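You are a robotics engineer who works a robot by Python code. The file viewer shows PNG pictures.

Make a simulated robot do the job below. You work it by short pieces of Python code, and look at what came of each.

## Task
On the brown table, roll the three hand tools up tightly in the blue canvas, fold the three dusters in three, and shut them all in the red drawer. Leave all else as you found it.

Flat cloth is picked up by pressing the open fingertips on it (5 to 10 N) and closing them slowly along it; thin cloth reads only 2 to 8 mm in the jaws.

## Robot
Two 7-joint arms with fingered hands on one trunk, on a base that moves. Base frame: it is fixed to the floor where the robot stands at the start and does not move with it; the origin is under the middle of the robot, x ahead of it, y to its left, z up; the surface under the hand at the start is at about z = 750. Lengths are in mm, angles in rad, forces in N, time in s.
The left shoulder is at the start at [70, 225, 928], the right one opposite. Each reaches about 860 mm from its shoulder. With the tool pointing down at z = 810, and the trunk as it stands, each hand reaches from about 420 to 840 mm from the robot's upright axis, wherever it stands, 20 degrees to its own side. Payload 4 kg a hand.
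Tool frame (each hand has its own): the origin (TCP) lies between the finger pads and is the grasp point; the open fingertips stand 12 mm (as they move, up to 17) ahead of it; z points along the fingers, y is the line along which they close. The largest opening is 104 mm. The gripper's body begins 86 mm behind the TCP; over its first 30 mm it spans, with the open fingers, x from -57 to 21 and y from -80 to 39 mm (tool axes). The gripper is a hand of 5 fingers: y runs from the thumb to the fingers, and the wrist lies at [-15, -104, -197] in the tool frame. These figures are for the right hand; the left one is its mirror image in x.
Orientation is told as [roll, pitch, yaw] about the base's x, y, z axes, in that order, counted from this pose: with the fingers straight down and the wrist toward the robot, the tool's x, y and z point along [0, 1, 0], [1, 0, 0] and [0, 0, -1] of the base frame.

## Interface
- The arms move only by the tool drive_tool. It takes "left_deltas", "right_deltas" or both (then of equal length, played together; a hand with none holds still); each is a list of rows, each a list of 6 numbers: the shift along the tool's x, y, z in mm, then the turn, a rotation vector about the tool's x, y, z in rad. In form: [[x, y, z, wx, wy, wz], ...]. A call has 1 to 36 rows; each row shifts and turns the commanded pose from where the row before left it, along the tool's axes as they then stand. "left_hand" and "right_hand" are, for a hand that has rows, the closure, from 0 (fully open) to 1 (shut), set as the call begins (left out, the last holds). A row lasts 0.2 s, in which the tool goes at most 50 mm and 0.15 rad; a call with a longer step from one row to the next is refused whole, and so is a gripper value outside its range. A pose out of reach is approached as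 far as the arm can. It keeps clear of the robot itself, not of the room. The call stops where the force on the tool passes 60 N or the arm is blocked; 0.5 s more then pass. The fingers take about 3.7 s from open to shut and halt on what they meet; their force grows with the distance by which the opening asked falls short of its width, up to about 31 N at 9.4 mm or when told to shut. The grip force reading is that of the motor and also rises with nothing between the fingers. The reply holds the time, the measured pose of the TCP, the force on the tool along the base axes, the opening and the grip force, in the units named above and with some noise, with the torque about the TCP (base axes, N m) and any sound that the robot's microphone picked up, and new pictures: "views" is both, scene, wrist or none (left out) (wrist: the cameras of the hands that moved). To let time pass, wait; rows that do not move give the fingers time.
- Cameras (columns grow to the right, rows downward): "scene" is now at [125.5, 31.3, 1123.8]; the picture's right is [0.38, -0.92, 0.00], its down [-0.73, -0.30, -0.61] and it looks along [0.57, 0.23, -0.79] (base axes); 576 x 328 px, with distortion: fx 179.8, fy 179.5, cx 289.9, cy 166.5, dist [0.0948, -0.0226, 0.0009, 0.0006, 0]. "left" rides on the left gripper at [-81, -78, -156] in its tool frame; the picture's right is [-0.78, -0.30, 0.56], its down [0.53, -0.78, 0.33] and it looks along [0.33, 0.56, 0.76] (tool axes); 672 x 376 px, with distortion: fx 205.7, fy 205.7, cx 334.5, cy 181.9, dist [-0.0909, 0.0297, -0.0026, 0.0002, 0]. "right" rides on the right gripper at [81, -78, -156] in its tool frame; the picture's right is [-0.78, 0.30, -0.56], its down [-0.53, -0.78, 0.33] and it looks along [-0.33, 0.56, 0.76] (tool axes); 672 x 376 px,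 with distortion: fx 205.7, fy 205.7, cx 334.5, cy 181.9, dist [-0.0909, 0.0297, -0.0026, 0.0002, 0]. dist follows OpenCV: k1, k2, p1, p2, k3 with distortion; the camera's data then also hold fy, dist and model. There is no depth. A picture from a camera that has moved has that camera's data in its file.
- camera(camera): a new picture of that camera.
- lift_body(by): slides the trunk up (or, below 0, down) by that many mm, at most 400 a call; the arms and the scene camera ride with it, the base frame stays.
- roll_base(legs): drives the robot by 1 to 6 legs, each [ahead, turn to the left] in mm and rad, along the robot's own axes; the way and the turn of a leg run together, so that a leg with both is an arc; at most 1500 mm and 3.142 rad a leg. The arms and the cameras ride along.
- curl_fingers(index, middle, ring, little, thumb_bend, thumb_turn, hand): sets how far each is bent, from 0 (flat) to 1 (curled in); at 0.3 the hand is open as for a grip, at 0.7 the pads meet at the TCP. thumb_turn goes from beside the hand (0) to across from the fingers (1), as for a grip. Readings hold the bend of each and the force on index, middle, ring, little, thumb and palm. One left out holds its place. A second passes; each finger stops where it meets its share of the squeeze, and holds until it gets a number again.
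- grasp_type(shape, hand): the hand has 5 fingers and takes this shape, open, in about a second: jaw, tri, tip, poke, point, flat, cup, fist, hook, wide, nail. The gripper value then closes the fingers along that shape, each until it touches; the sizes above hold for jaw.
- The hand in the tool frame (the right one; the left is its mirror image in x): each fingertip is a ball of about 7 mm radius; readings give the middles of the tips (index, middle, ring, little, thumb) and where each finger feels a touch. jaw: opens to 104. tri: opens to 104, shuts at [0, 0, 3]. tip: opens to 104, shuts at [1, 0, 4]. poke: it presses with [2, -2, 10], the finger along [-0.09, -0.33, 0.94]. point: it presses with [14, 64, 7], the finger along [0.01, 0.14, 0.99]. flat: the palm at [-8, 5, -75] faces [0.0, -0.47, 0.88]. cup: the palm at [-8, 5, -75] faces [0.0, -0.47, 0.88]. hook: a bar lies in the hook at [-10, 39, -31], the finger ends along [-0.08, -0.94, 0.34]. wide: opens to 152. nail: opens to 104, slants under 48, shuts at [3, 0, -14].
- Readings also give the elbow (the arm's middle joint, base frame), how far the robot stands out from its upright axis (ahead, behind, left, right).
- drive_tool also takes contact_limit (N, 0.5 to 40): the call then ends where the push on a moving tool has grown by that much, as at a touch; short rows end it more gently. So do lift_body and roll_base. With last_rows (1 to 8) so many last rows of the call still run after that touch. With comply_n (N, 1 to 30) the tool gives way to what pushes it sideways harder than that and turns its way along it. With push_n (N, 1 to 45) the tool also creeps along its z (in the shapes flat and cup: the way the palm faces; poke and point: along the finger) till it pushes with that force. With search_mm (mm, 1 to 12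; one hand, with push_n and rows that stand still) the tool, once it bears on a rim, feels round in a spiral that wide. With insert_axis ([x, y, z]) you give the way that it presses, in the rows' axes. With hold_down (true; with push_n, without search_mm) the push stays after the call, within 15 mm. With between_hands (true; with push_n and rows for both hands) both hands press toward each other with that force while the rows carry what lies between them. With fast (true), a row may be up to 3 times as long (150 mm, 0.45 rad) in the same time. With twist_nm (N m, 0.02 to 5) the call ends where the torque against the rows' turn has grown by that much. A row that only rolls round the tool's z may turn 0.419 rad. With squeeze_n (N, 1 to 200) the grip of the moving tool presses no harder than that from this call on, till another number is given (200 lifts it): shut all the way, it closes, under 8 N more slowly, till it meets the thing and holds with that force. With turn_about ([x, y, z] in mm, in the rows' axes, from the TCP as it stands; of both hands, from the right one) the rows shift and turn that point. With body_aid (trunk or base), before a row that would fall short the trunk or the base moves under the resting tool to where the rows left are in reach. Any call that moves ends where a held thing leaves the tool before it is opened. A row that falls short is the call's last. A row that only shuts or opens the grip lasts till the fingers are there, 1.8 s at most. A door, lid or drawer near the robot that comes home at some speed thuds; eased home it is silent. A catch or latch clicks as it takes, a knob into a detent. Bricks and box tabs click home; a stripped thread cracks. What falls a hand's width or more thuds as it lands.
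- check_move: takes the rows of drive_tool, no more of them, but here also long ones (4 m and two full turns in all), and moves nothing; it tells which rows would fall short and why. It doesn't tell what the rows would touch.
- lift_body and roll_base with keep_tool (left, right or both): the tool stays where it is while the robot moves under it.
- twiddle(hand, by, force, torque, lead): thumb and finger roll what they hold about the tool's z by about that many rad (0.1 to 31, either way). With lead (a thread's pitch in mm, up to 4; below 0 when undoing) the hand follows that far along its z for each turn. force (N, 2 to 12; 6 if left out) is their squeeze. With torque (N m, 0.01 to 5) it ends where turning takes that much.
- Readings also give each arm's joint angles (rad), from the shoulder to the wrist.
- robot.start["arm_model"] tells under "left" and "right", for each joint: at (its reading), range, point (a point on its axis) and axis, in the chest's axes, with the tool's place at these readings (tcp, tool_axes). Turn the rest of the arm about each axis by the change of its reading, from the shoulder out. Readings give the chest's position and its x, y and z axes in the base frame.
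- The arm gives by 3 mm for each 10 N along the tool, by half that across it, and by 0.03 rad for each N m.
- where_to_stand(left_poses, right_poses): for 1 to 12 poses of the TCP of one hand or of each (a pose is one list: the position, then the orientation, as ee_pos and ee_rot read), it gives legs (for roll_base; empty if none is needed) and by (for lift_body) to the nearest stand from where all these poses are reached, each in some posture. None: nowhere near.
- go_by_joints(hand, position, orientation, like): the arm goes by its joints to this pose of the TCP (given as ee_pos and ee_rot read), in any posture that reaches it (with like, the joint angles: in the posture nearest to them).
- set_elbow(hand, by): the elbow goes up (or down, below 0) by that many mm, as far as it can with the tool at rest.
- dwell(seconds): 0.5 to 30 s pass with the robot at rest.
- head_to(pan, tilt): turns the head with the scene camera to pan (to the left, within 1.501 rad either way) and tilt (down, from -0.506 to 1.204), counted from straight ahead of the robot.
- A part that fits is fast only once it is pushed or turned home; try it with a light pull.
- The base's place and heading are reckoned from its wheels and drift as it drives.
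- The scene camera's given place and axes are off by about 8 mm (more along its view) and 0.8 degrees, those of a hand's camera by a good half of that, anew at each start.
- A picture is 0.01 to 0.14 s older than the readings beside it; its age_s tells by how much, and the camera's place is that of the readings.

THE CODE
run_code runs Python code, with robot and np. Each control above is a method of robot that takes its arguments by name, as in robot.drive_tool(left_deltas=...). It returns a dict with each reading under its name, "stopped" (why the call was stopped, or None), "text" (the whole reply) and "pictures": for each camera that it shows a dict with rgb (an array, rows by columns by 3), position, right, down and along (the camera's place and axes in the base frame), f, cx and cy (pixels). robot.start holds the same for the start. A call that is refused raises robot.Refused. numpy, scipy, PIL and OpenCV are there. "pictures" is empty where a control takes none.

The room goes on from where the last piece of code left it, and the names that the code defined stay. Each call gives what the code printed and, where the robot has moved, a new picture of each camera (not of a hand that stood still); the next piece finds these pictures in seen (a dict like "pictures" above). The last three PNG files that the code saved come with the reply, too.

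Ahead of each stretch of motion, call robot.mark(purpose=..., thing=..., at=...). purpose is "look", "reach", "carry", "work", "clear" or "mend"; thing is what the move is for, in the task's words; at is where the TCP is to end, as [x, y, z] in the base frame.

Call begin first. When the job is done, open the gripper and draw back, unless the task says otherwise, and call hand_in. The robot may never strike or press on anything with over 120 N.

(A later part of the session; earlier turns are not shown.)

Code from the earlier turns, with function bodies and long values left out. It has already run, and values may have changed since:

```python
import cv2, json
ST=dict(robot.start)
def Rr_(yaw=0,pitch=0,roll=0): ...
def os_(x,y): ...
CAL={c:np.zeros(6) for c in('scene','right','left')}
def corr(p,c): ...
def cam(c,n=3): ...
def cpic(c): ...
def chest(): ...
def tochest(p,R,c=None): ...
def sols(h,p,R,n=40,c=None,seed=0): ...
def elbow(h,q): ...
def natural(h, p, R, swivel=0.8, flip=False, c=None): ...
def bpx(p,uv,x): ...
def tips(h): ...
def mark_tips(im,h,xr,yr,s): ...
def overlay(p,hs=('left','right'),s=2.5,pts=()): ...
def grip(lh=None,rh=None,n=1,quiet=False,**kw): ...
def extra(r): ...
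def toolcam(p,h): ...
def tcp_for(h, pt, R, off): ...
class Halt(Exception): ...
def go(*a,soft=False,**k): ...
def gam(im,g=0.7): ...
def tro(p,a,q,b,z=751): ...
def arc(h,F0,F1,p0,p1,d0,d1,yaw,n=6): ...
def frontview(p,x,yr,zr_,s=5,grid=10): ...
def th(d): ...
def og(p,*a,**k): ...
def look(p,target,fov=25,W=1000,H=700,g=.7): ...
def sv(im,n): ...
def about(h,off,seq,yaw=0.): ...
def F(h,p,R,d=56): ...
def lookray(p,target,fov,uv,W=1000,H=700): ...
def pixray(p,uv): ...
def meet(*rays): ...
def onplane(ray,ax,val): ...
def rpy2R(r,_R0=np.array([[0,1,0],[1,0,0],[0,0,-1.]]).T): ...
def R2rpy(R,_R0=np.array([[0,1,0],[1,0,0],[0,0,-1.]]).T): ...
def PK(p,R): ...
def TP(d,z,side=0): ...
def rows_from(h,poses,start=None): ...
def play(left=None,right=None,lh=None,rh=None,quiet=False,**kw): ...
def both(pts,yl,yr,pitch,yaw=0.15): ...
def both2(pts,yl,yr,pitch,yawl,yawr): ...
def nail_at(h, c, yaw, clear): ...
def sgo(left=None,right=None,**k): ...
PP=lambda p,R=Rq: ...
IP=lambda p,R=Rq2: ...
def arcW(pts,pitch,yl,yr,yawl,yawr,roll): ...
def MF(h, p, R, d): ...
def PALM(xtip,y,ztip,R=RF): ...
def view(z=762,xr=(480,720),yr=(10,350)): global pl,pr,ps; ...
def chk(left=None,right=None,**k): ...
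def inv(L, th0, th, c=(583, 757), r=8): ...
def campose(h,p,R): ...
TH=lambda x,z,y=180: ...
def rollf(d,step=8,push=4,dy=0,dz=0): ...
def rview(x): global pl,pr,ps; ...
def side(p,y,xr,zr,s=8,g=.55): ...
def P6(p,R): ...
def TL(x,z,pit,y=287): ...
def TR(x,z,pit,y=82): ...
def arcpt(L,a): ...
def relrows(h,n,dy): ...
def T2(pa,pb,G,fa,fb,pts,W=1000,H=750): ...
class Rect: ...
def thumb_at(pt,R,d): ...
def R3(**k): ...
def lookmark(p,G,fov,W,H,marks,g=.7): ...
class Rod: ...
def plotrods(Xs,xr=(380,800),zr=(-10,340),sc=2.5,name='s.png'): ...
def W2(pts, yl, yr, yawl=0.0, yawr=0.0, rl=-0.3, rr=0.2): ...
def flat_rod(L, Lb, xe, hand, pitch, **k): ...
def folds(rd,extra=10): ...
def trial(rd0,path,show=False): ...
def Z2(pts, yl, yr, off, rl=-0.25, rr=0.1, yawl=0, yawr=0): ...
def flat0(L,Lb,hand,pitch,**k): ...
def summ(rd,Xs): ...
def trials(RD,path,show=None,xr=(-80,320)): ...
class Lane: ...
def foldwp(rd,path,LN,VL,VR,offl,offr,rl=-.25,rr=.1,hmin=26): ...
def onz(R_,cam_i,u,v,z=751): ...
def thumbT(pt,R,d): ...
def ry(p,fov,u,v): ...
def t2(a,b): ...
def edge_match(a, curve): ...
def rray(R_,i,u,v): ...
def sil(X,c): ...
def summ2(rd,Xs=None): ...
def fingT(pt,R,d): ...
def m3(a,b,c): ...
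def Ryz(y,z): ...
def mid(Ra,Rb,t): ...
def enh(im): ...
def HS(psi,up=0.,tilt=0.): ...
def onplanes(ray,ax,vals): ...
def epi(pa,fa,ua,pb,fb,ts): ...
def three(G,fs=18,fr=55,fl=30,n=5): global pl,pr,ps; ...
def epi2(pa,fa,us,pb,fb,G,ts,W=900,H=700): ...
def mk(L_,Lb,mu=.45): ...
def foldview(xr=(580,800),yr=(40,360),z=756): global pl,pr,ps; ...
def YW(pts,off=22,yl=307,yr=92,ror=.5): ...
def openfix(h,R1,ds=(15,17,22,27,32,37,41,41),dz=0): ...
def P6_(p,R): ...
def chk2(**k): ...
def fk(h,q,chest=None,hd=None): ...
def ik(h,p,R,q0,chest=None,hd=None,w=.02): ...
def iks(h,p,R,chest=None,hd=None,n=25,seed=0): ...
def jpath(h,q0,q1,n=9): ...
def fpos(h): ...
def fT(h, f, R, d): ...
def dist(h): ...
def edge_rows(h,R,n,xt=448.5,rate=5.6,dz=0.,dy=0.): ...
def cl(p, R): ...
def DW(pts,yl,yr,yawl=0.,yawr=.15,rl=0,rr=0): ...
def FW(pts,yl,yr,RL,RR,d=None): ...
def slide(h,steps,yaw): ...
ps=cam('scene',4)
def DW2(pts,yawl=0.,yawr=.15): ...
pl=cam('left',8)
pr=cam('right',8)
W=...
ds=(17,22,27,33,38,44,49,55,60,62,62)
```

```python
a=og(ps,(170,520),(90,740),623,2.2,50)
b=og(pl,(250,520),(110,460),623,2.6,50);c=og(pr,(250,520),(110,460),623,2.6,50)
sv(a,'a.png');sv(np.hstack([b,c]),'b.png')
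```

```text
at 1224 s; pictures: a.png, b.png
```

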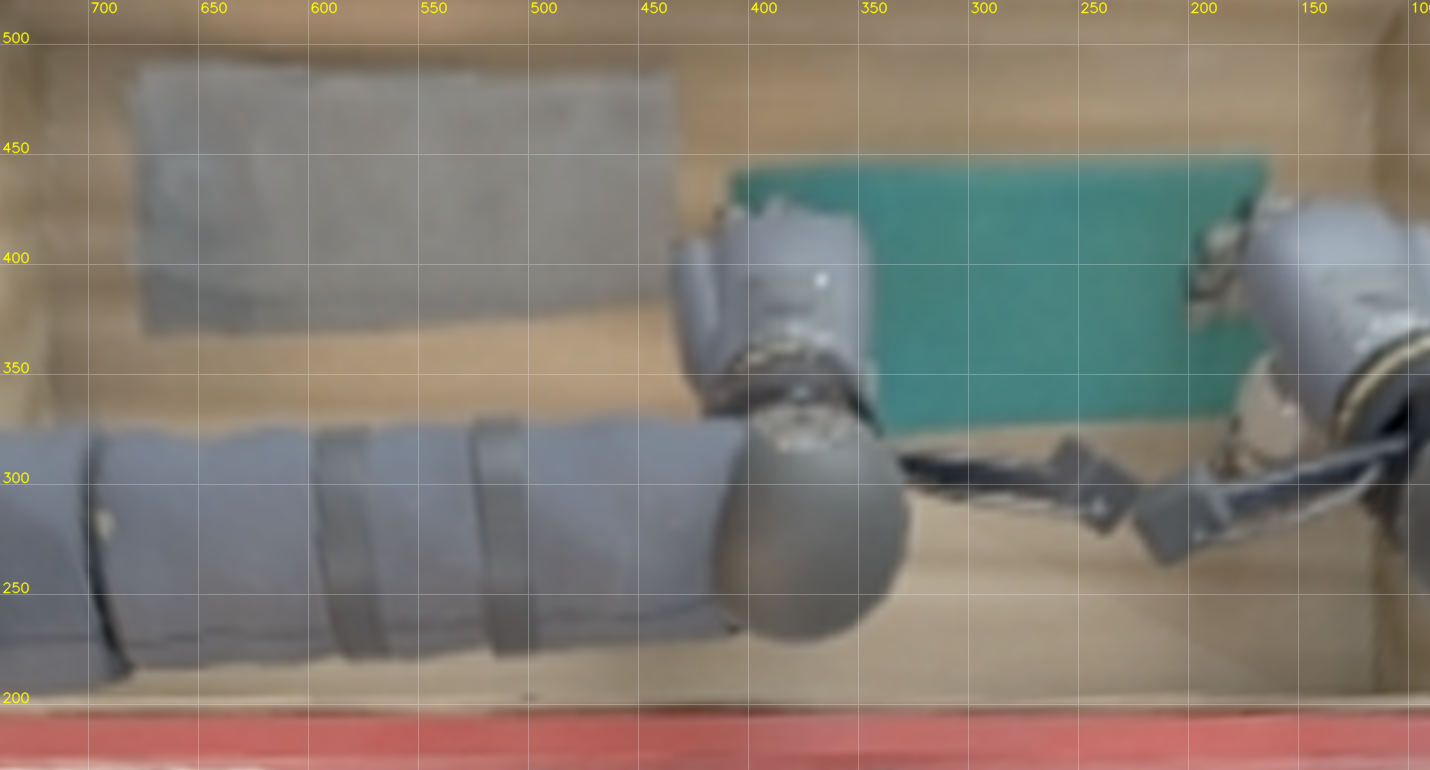

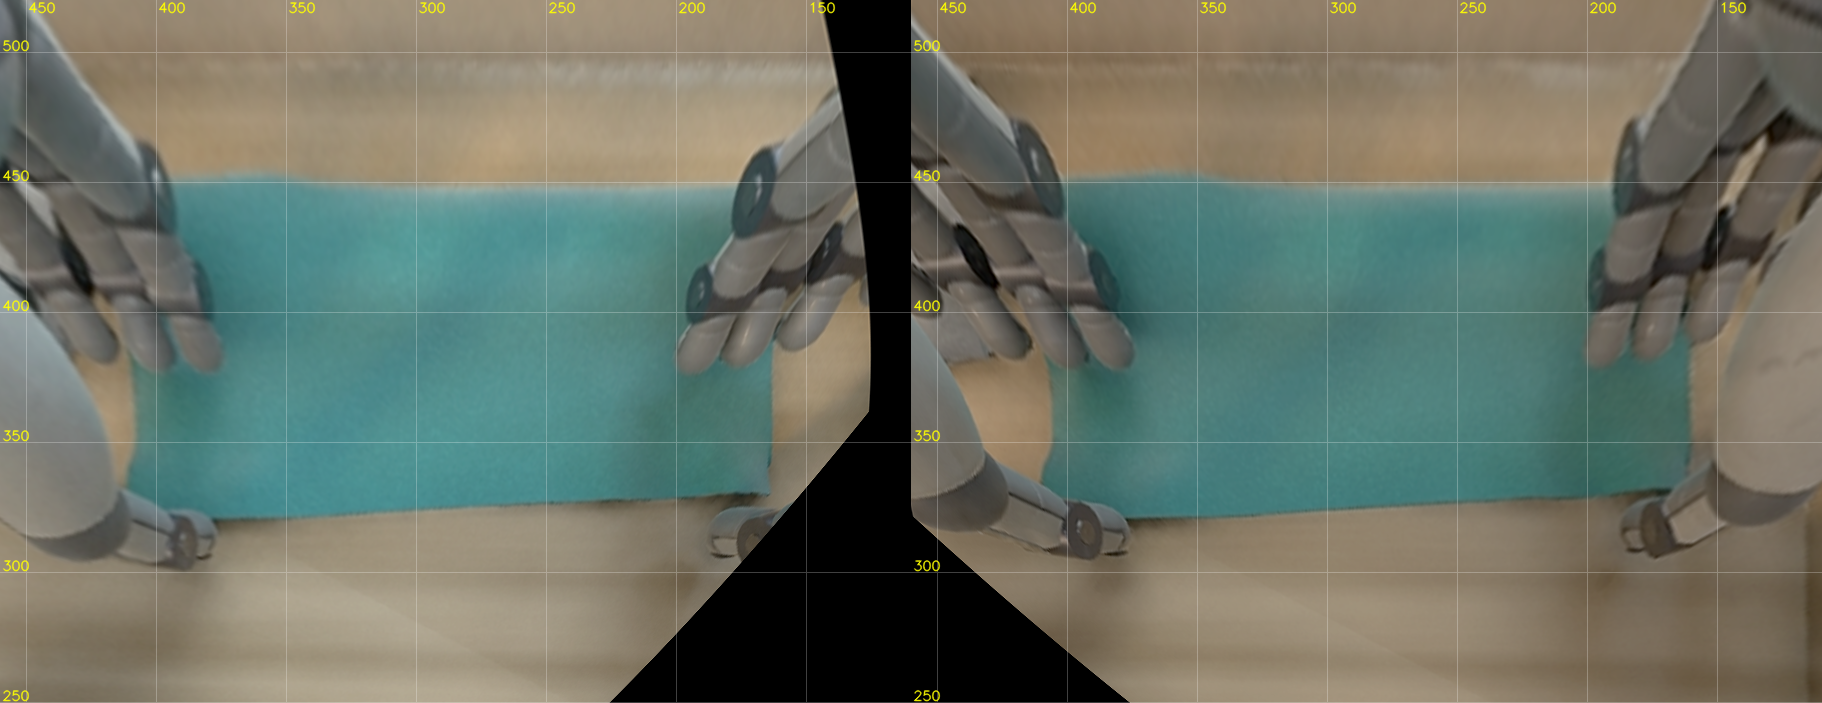

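```python
p0=robot.start['pictures']['scene']
try:
    p0c=corr(p0,CAL['scene'])
except Exception as e:
    print(e);p0c=p0
a=og(p0c,(440,1050),(0,830),751,1.5,50)
sv(a,'a.png')
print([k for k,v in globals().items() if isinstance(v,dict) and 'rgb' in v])
```

```text
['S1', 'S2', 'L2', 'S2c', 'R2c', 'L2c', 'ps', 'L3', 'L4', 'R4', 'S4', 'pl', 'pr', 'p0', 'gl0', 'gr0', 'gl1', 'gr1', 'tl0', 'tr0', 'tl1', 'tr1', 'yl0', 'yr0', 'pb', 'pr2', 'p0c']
at 1224 s; pictures: a.png
```

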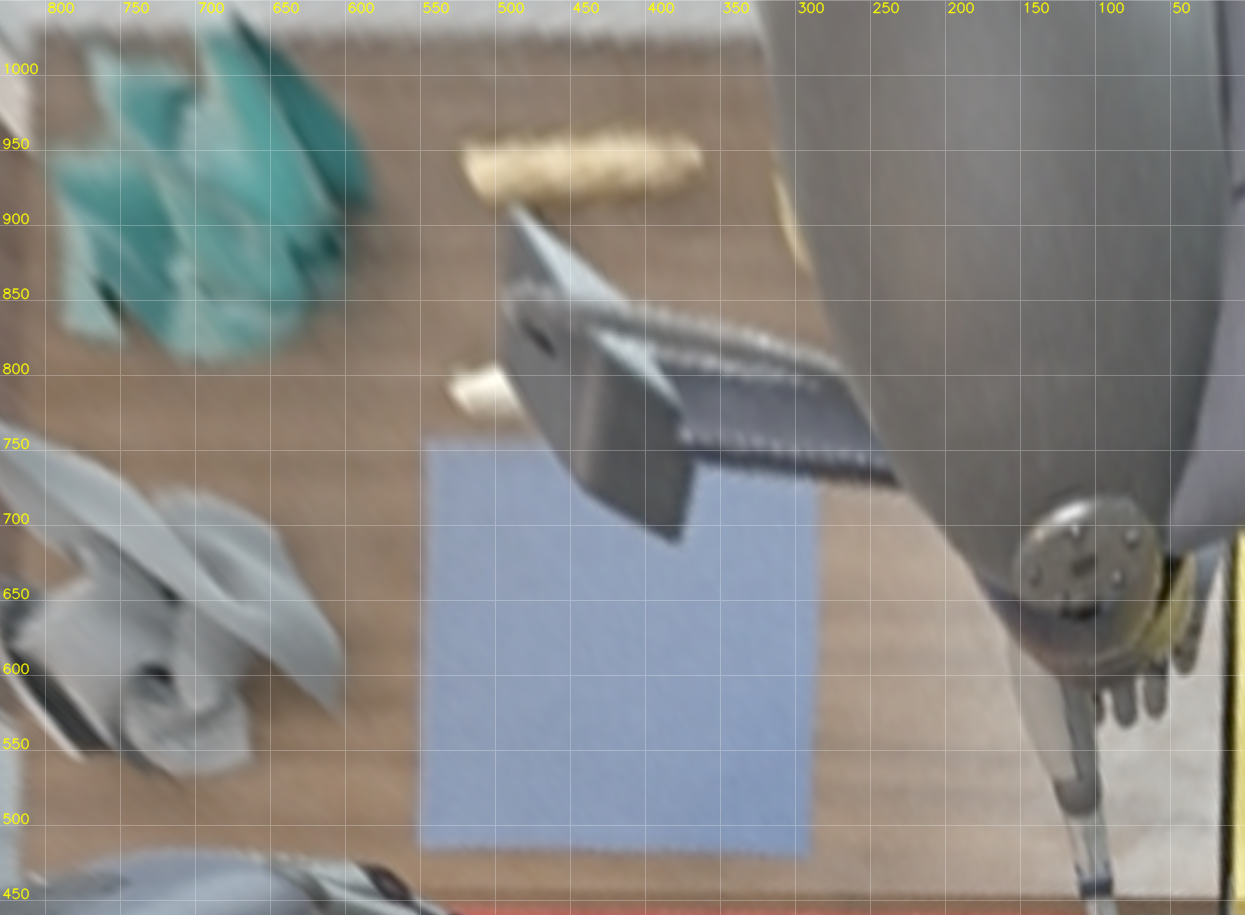

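```python
ims=[]
for k in ['gl0','gr0','gl1','tl0','tr0','tl1','yl0','yr0','pb']:
    ims.append(cv2.putText(np.ascontiguousarray(og(globals()[k],(440,1050),(0,830),751,.7,100)),k,(20,50),0,1,(255,0,0),2))
sv(np.vstack([np.hstack(ims[i:i+3]) for i in(0,3,6)]),'a.png')
import os;print(sorted(os.listdir('.'))[:100])
```

```text
['.link', '.mark', '.new', '.shown', 'a.png', 'b.png', 'c.png', 'd.png', 'e.png', 'l.png', 'l2.png', 'now.json', 'o.png', 'o2.png', 'pics', 'printed.txt', 'r.png', 's.png']
at 1224 s; pictures: a.png
```

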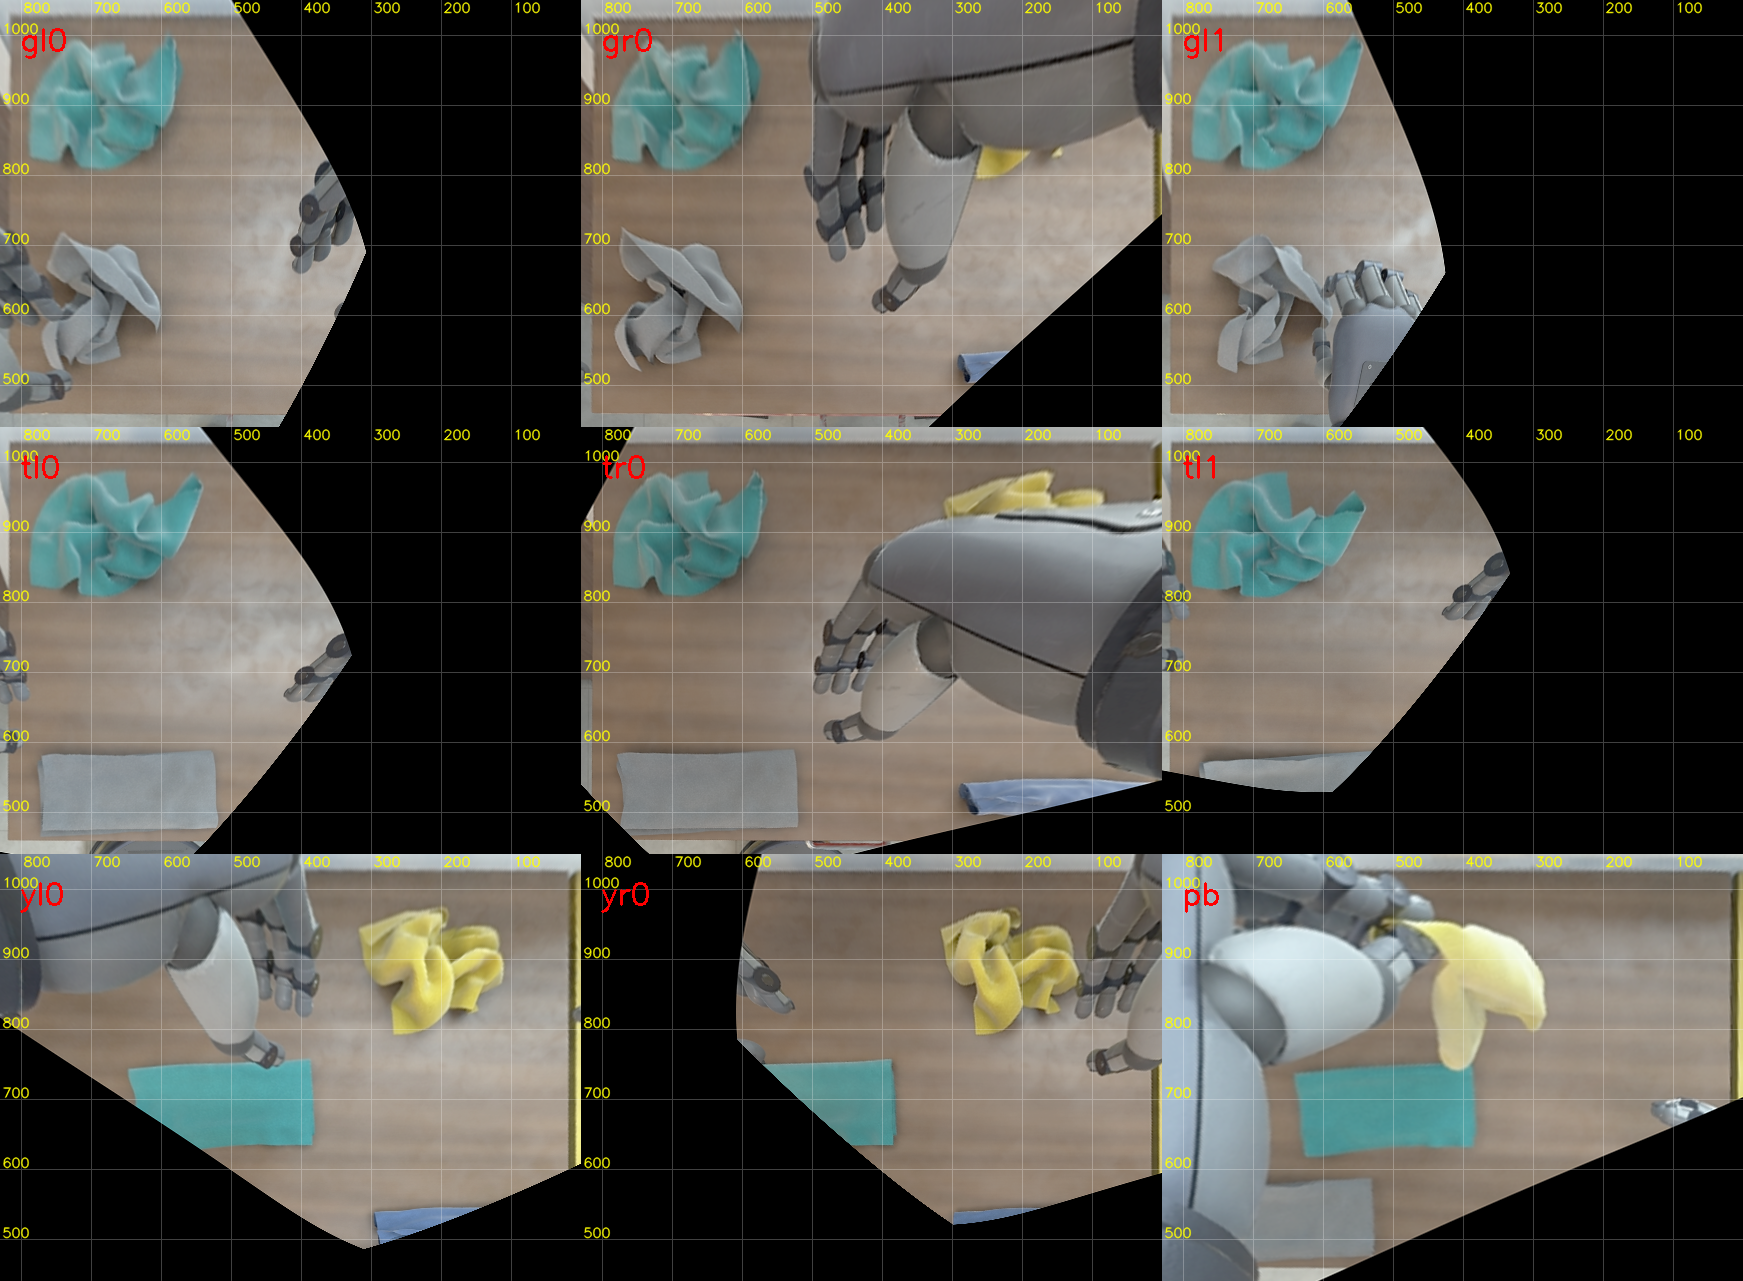

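```python
a=og(ps,(450,780),(0,380),763,2.6,50)
sv(a,'a.png')
RL=Rr_(-0.1,0,-0.04); RR=Rr_(0.08,0,0.04)
W=dict(left=[((345,378,690),Rr_(0,-.08,0)),((380,350,790),Rr_(-.05,-.05,0)),((480,290,812),RL),((518,276,800),RL),((518,276,763),RL)],
       right=[((345,192,690),Rr_(.15,-.08,0)),((380,160,790),Rr_(.1,-.05,0)),((480,80,812),RR),((518,62,800),RR),((518,62,763),RR)])
print(chk2(**W))
RL2=Rr_(-.1,.08,-.04);RR2=Rr_(.08,.08,.04)
W2=dict(left=W['left']+[((518,276,800),RL),((400,380,800),RL),((290,394,720),RL2),((275,394,637),RL2)],right=W['right']+[((518,62,800),RR),((400,168,800),RR),((290,183,720),RR2),((275,183,637),RR2)])
print(chk2(**W2))
print(cl((275,394,637),RL2),cl((275,394,637),RL),cl((285,394,637),RL))
Ry=Rr_(0,.03,0);Ryr=Rr_(.15,.03,0)
print(chk2(left=W['left'][:3]+[((634,290,790),Ry),((634,290,760),Ry)],right=W['right'][:3]+[((634,100,790),Ryr),((634,100,760),Ryr)]))
```

```text
13 every row is in reach
28 every row is in reach
[15, 25, 62, 48] [5, 17, 54, 39] [15, 19, 54, 42]
17 left hand would fall short: row 15, 16, 17 (row 15: the arm would meet the robot's body; short by 12.0 mm and 0.017 rad; the last pose is in reach with the trunk moved by -100.0 mm
at 1224 s; pictures: scene, a.png
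```

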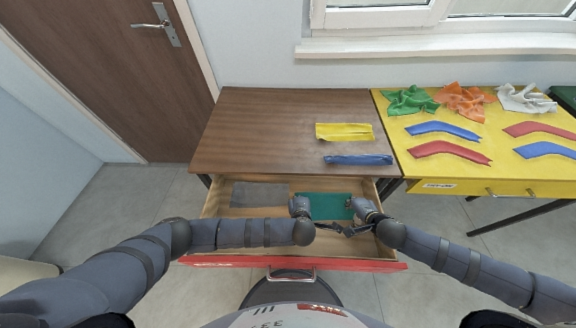

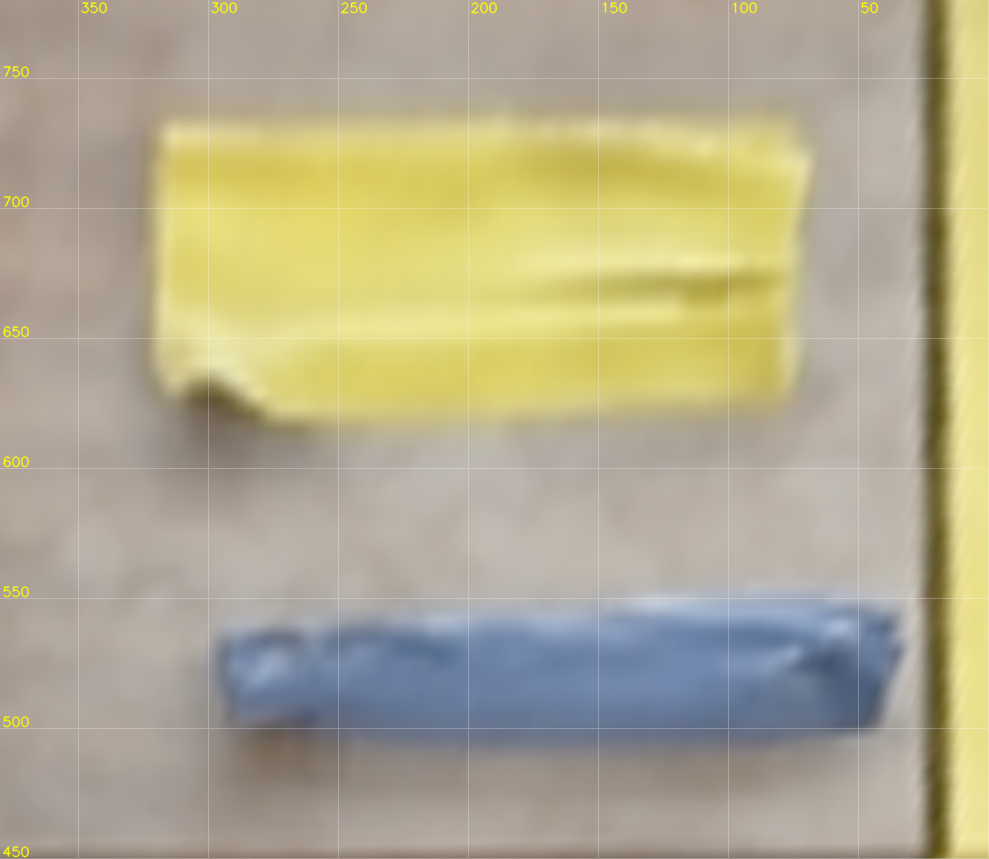

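```python
robot.mark(purpose='reach',thing='canvas roll',at=[519,170,763])
W=dict(left=[((340,378,670),Rr_(0,-.08,0)),((350,370,730),Rr_(-.02,-.07,0)),((390,345,800),Rr_(-.05,-.05,0)),((470,295,818),RL),((518,276,803),RL)],
       right=[((340,192,670),Rr_(.15,-.08,0)),((350,186,730),Rr_(.14,-.07,0)),((390,155,800),Rr_(.1,-.05,0)),((470,85,818),RR),((521,62,803),RR)])
r=sgo(**W,v=32,lh=.52,rh=.52,squeeze_n=200)
print(ST['left_elbow'],ST['right_elbow']);print(tips('left'),tips('right'))
pl=cam('left',6);pr=cam('right',6);ps=cam('scene',4)
sv(np.hstack([og(pl,(460,600),(10,330),763,3,20),og(pr,(460,600),(10,330),763,3,20)]),'a.png')
sv(np.vstack([enh(look(pl,(519,170,763),85,1500,500,.7)),enh(look(pr,(519,170,763),85,1500,500,.7))]),'b.png')
```

```text
t=1227.2 stop=None
  left p=[518.6, 276.9, 802.8] rot=[-0.042, 0.003, -0.099] F=[1.3, -0.5, 0.2] w=49.0 g=0.0 ff=[0.1, 0.0, 0.0, 0.0, 0.0, 0.0]
  right p=[520.7, 61.6, 803.4] rot=[0.038, -0.003, 0.084] F=[-0.7, -3.8, 0.0] w=49.6 g=0.1 ff=[0.1, 0.1, 0.1, 0.0, 0.0, 0.0]
   >> stops so far: 1
[300.0, 598.0, 997.0] [136.0, -98.0, 1020.0]
[[549.5616638  268.020714   798.64384132]
 [551.33567342 284.90043724 797.63002034]
 [553.98377663 301.35588181 800.53103626]
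 [557.39369796 316.10311914 812.40543846]
 [485.47928586 279.44382409 799.52780597]] [[551.17742258  70.40912034 800.42744019]
 [552.98630169  53.74083817 799.09090517]
 [554.77841305  38.26158211 803.40378923]
 [559.57904352  21.399134   813.7677552 ]
 [488.12323918  58.8711922  800.30028031]]
at 1227 s; pictures: scene, right, left, a.png, b.png
```

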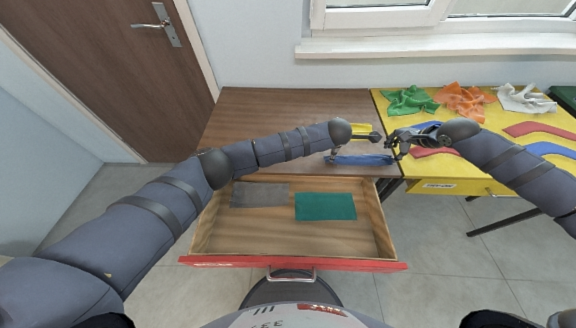

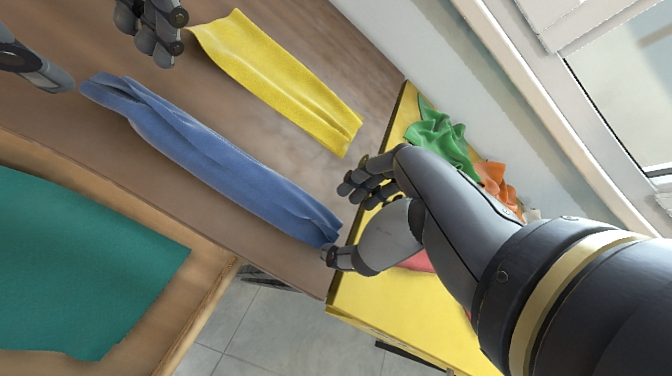

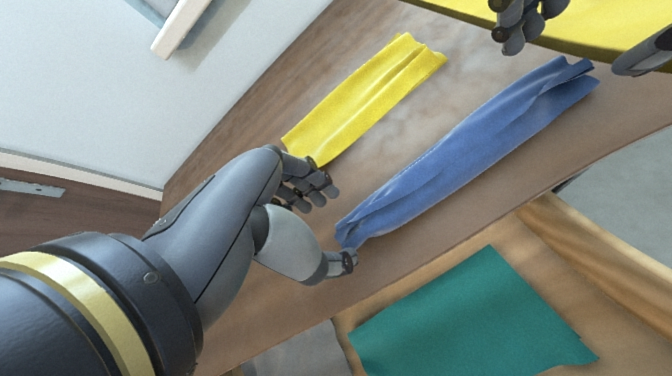

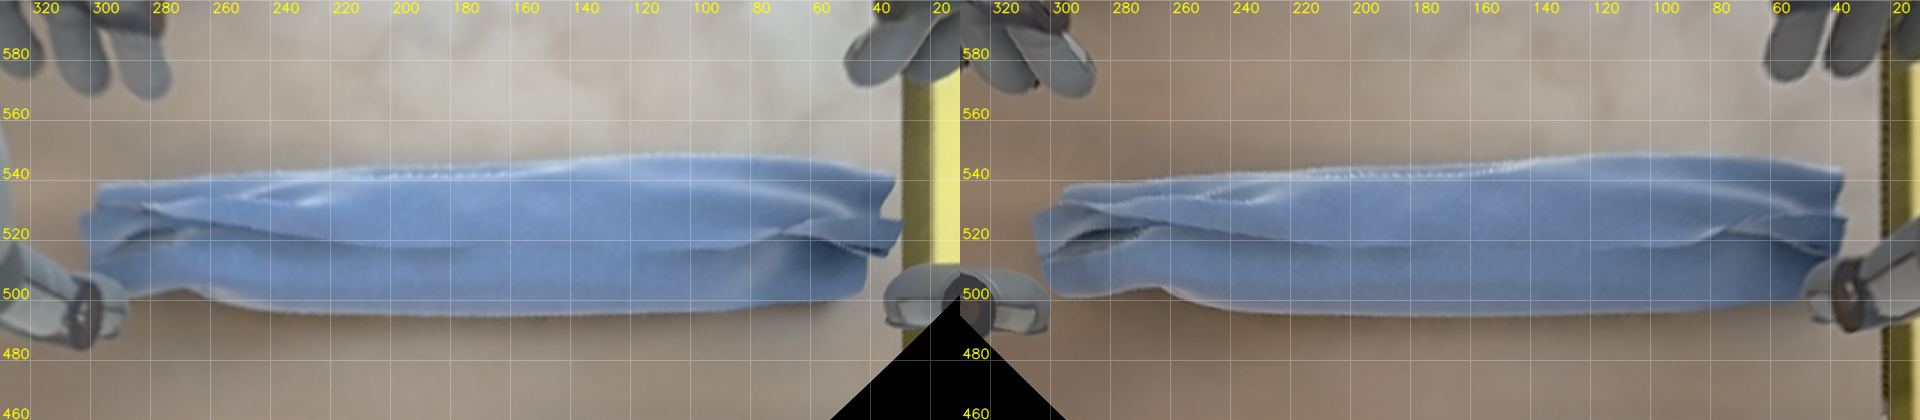

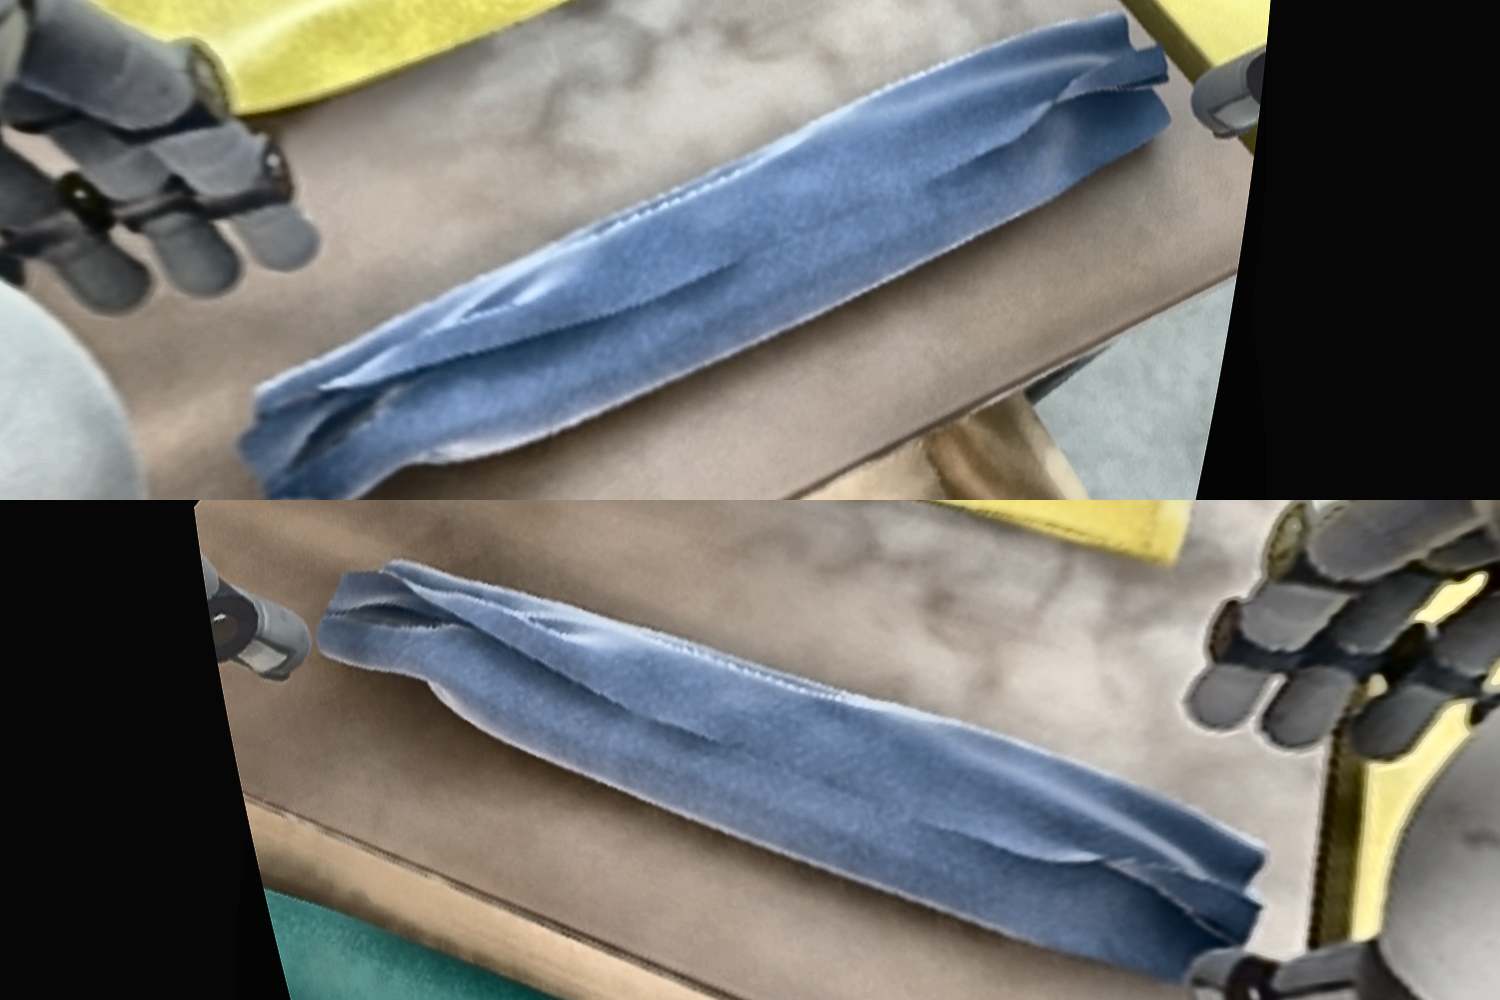

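```python
r=sgo(left=[((518,275.5,763.5),RL)],right=[((522.5,63,763.5),RR)],v=10,lh=.52,rh=.48)
print(tips('left'),tips('right'))
pl=cam('left',6);pr=cam('right',6)
sv(np.vstack([enh(look(pl,(519,170,763),95,1500,600,.7)),enh(look(pr,(519,170,763),95,1500,600,.7))]),'b.png')
```

```text
t=1228.7 stop=None
  left p=[517.4, 274.8, 762.9] rot=[-0.042, 0.003, -0.099] F=[1.1, 0.4, 0.4] w=49.0 g=0.0 ff=[0.1, 0.0, 0.0, 0.1, 0.0, 0.1]
  right p=[521.7, 62.8, 762.4] rot=[0.037, -0.002, 0.075] F=[-0.6, -2.9, 0.8] w=52.7 g=0.0 ff=[0.0, 0.0, 0.0, 0.0, 0.1, 0.0]
   >> stops so far: 1
[[548.3616638  265.920714   758.74384132]
 [550.13567342 282.80043724 757.73002034]
 [552.78377663 299.25588181 760.63103626]
 [556.19369796 314.00311914 772.50543846]
 [484.27928586 277.34382409 759.62780597]] [[554.78185119  71.0832241  757.67778437]
 [556.3483224   54.23520999 757.85267915]
 [558.52591889  38.49100192 761.97068666]
 [562.11228982  22.50389508 772.78319601]
 [486.04342464  59.62702962 759.40819578]]
at 1229 s; pictures: scene, right, left, b.png
```

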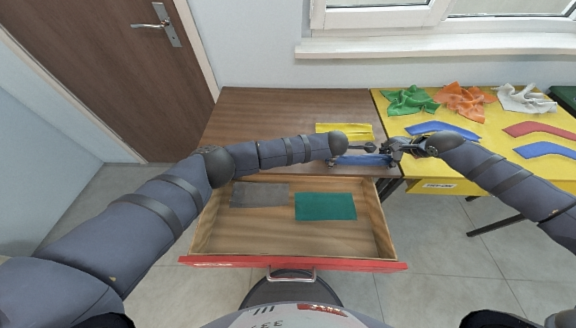

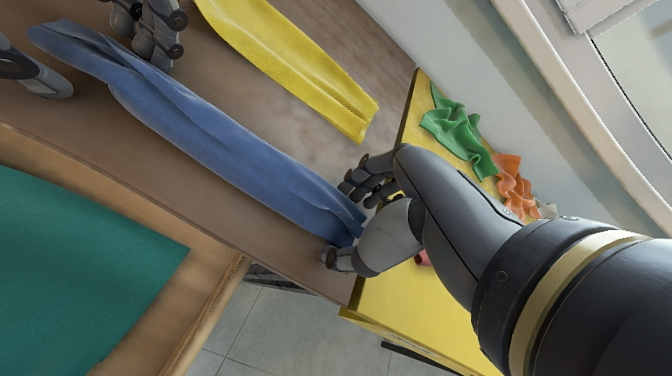

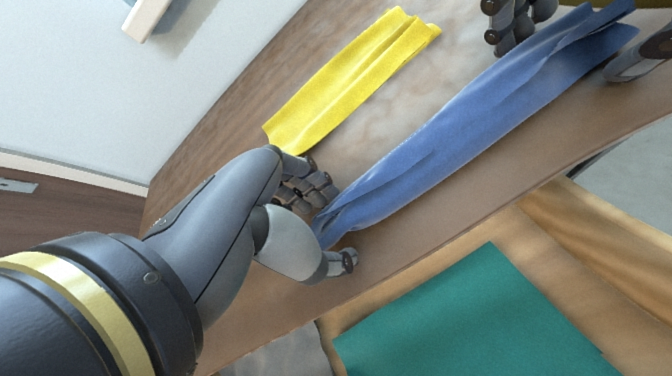

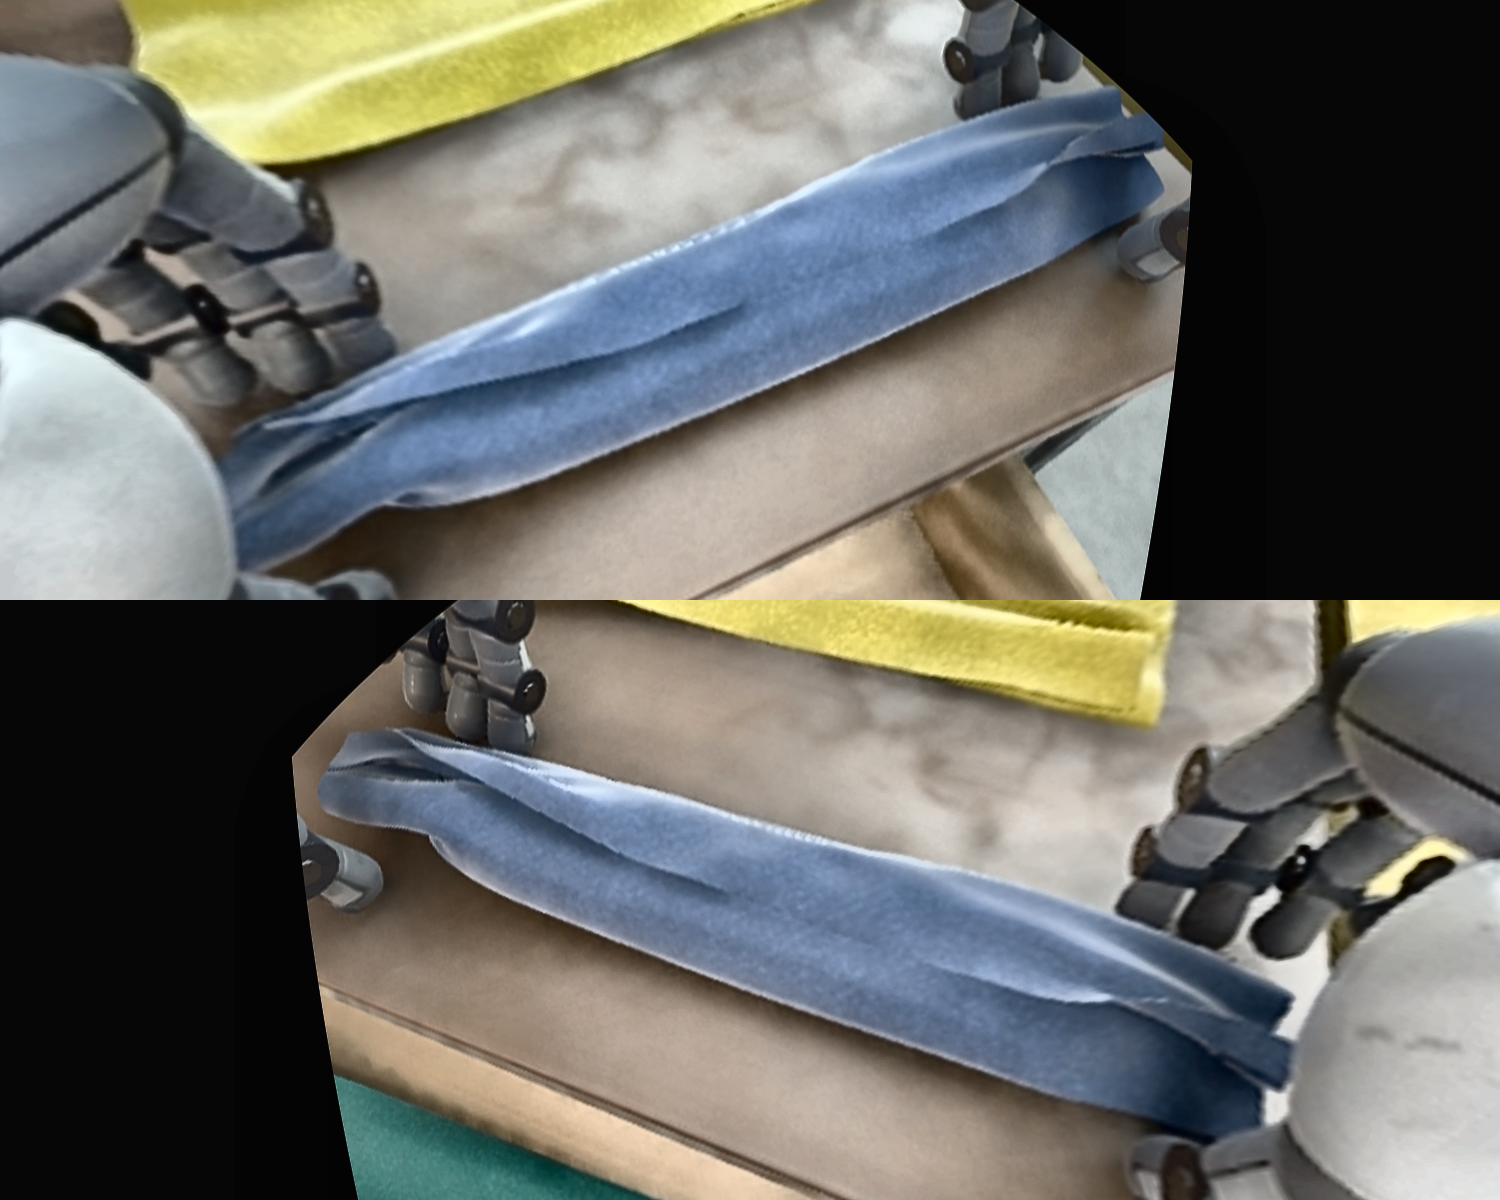

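```python
robot.mark(purpose='reach',thing='canvas roll',at=[519,170,762])
r=grip(lh=1,rh=1,n=11,push_n=3.5,squeeze_n=25)
print(tips('left'),tips('right'))
pl=cam('left',6);pr=cam('right',6)
sv(np.vstack([enh(look(pl,(519,170,763),95,1500,600,.7)),enh(look(pr,(519,170,763),95,1500,600,.7))]),'b.png')
```

```text
t=1233.3 stop=None
  left p=[517.2, 274.6, 762.6] rot=[-0.044, 0.004, -0.099] F=[0.7, -1.3, 3.3] w=0.0 g=25.3 ff=[0.1, 0.6, 0.1, 0.0, 0.5, 0.1]
  right p=[522.6, 63.0, 763.1] rot=[0.038, 0.0, 0.073] F=[-0.4, -3.0, 3.9] w=0.0 g=24.5 ff=[0.1, 0.2, 0.0, 0.0, 0.0, 0.0]
   >> left_mean force: [0.53, -1.17, 3.17]
   >> left_touch: [-, [9.0, 1.5, 11.6], -, -, [-3.8, -15.4, 13.3]]
   >> right_mean force: [-0.2, -2.75, 3.58]
   >> stops so far: 1
[[520.18388275 268.38663334 758.44061079]
 [522.20817719 285.75908088 757.7695678 ]
 [519.3144942  300.99460012 761.43638551]
 [523.53334957 317.74500566 772.0851025 ]
 [506.23217448 275.62180233 758.84330951]] [[527.3823317   70.27228151 757.85850925]
 [527.8924902   56.44082492 758.43344134]
 [523.96748664  36.07411096 761.37475225]
 [527.67635309  21.00609376 774.20281395]
 [513.02759026  63.6432476  759.4482601 ]]
at 1234 s; pictures: scene, right, left, b.png
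```

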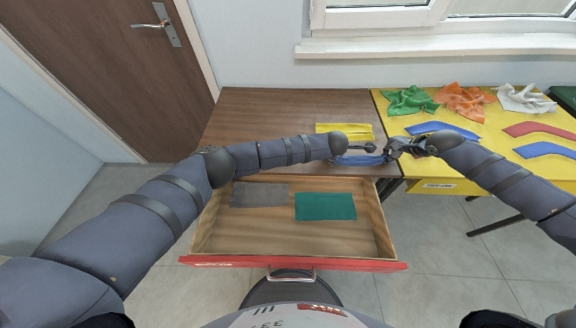

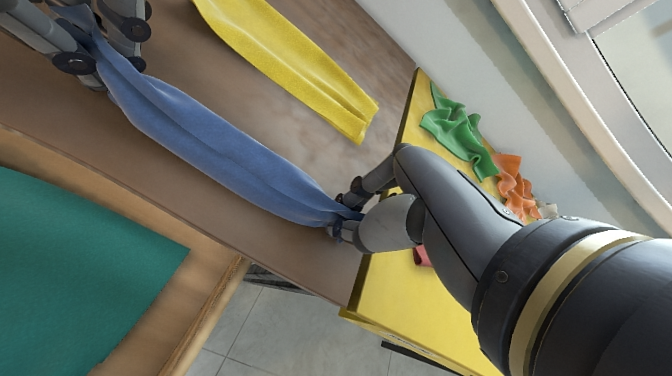

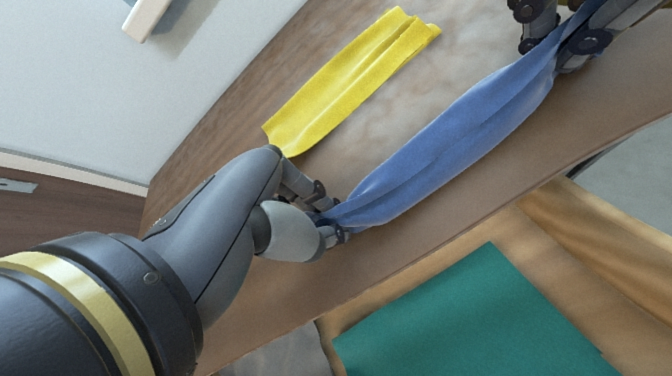

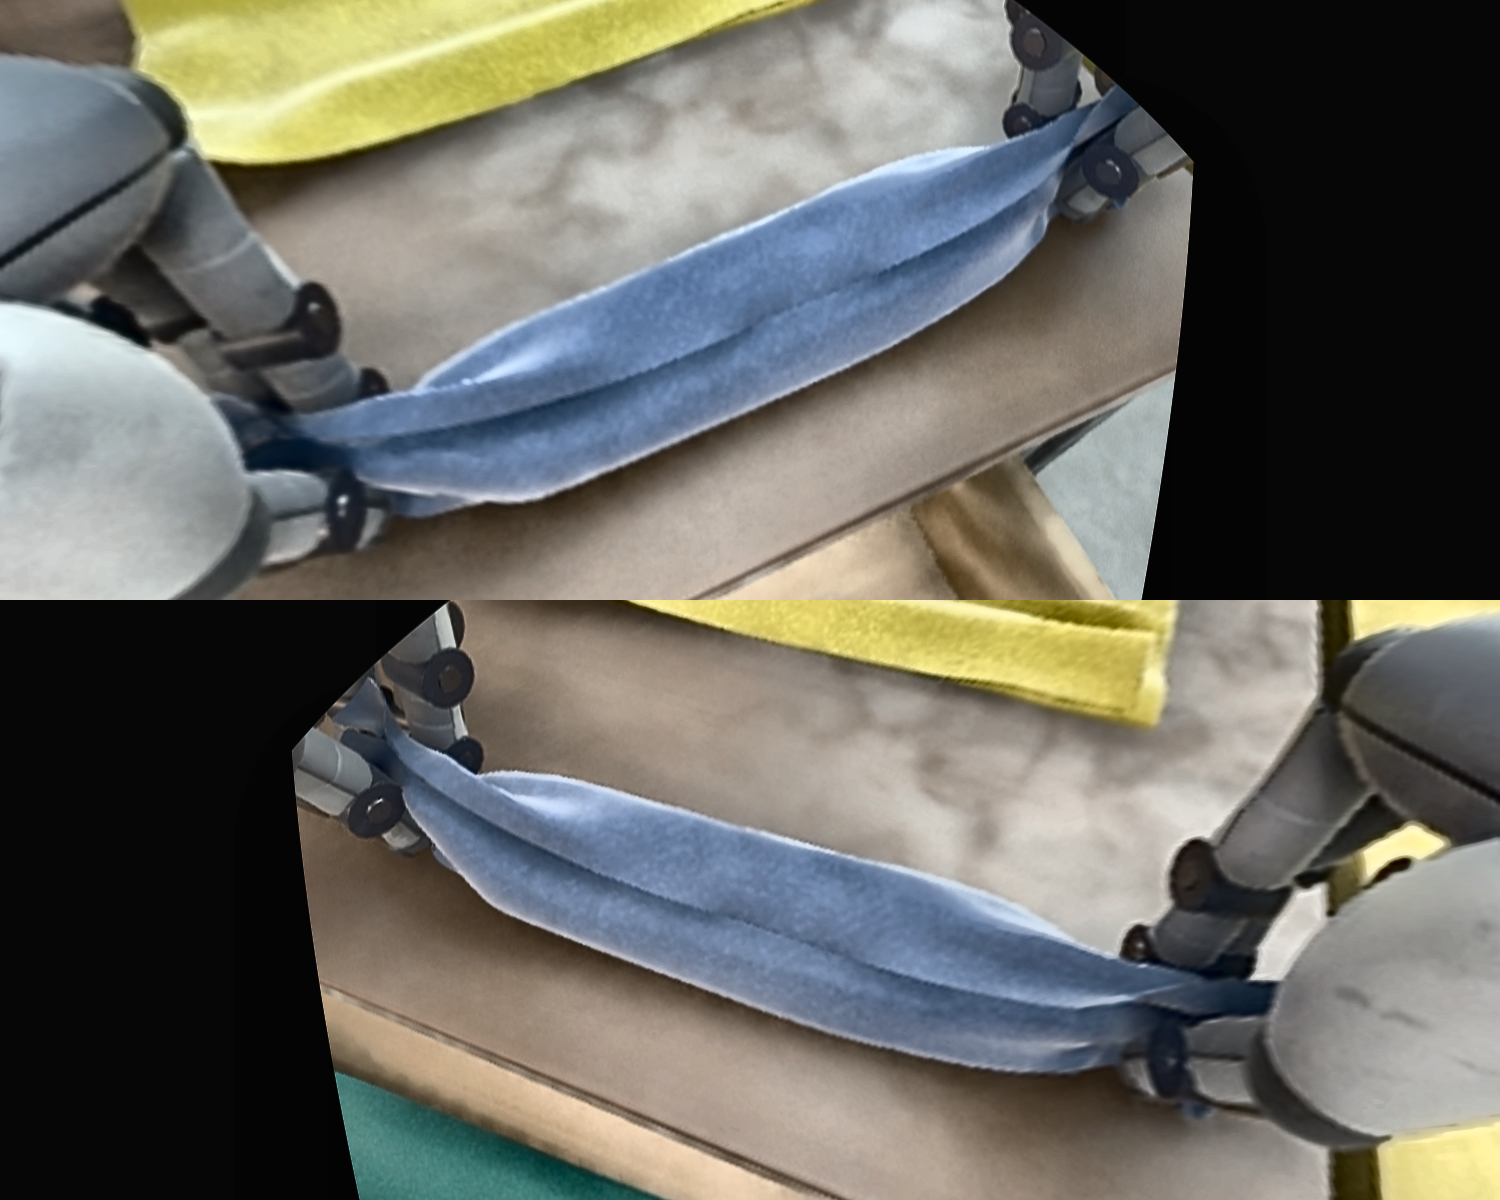

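```python
robot.mark(purpose='carry',thing='canvas roll',at=[275,288,637])
r=sgo(left=[((517.5,273.5,775),RL),((515,274,796),RL)],right=[((522,64.5,775),RR),((517,65.5,796),RR)],v=7,soft=True,hold=2)
pl=cam('left',6);pr=cam('right',6)
sv(np.vstack([enh(look(pl,(516,170,785),95,1500,600,.7)),enh(look(pr,(516,170,785),95,1500,600,.7))]),'b.png')
```

```text
t=1235.5 stop=None
  left p=[516.4, 273.7, 793.9] rot=[-0.042, -0.005, -0.1] F=[0.8, -1.8, -1.1] w=0.0 g=24.8 ff=[0.1, 0.0, 0.0, 0.0, 0.0, 0.1]
  right p=[516.5, 65.4, 793.9] rot=[0.047, 0.004, 0.084] F=[-1.5, -2.6, -1.2] w=0.0 g=25.6 ff=[0.0, 0.0, 0.0, 0.0, 0.1, 0.0]
   >> left_mean force: [0.76, -1.82, -0.84]
   >> right_mean force: [-1.56, -2.49, -1.25]
   >> stops so far: 1
at 1240 s; pictures: scene, right, left, b.png
```

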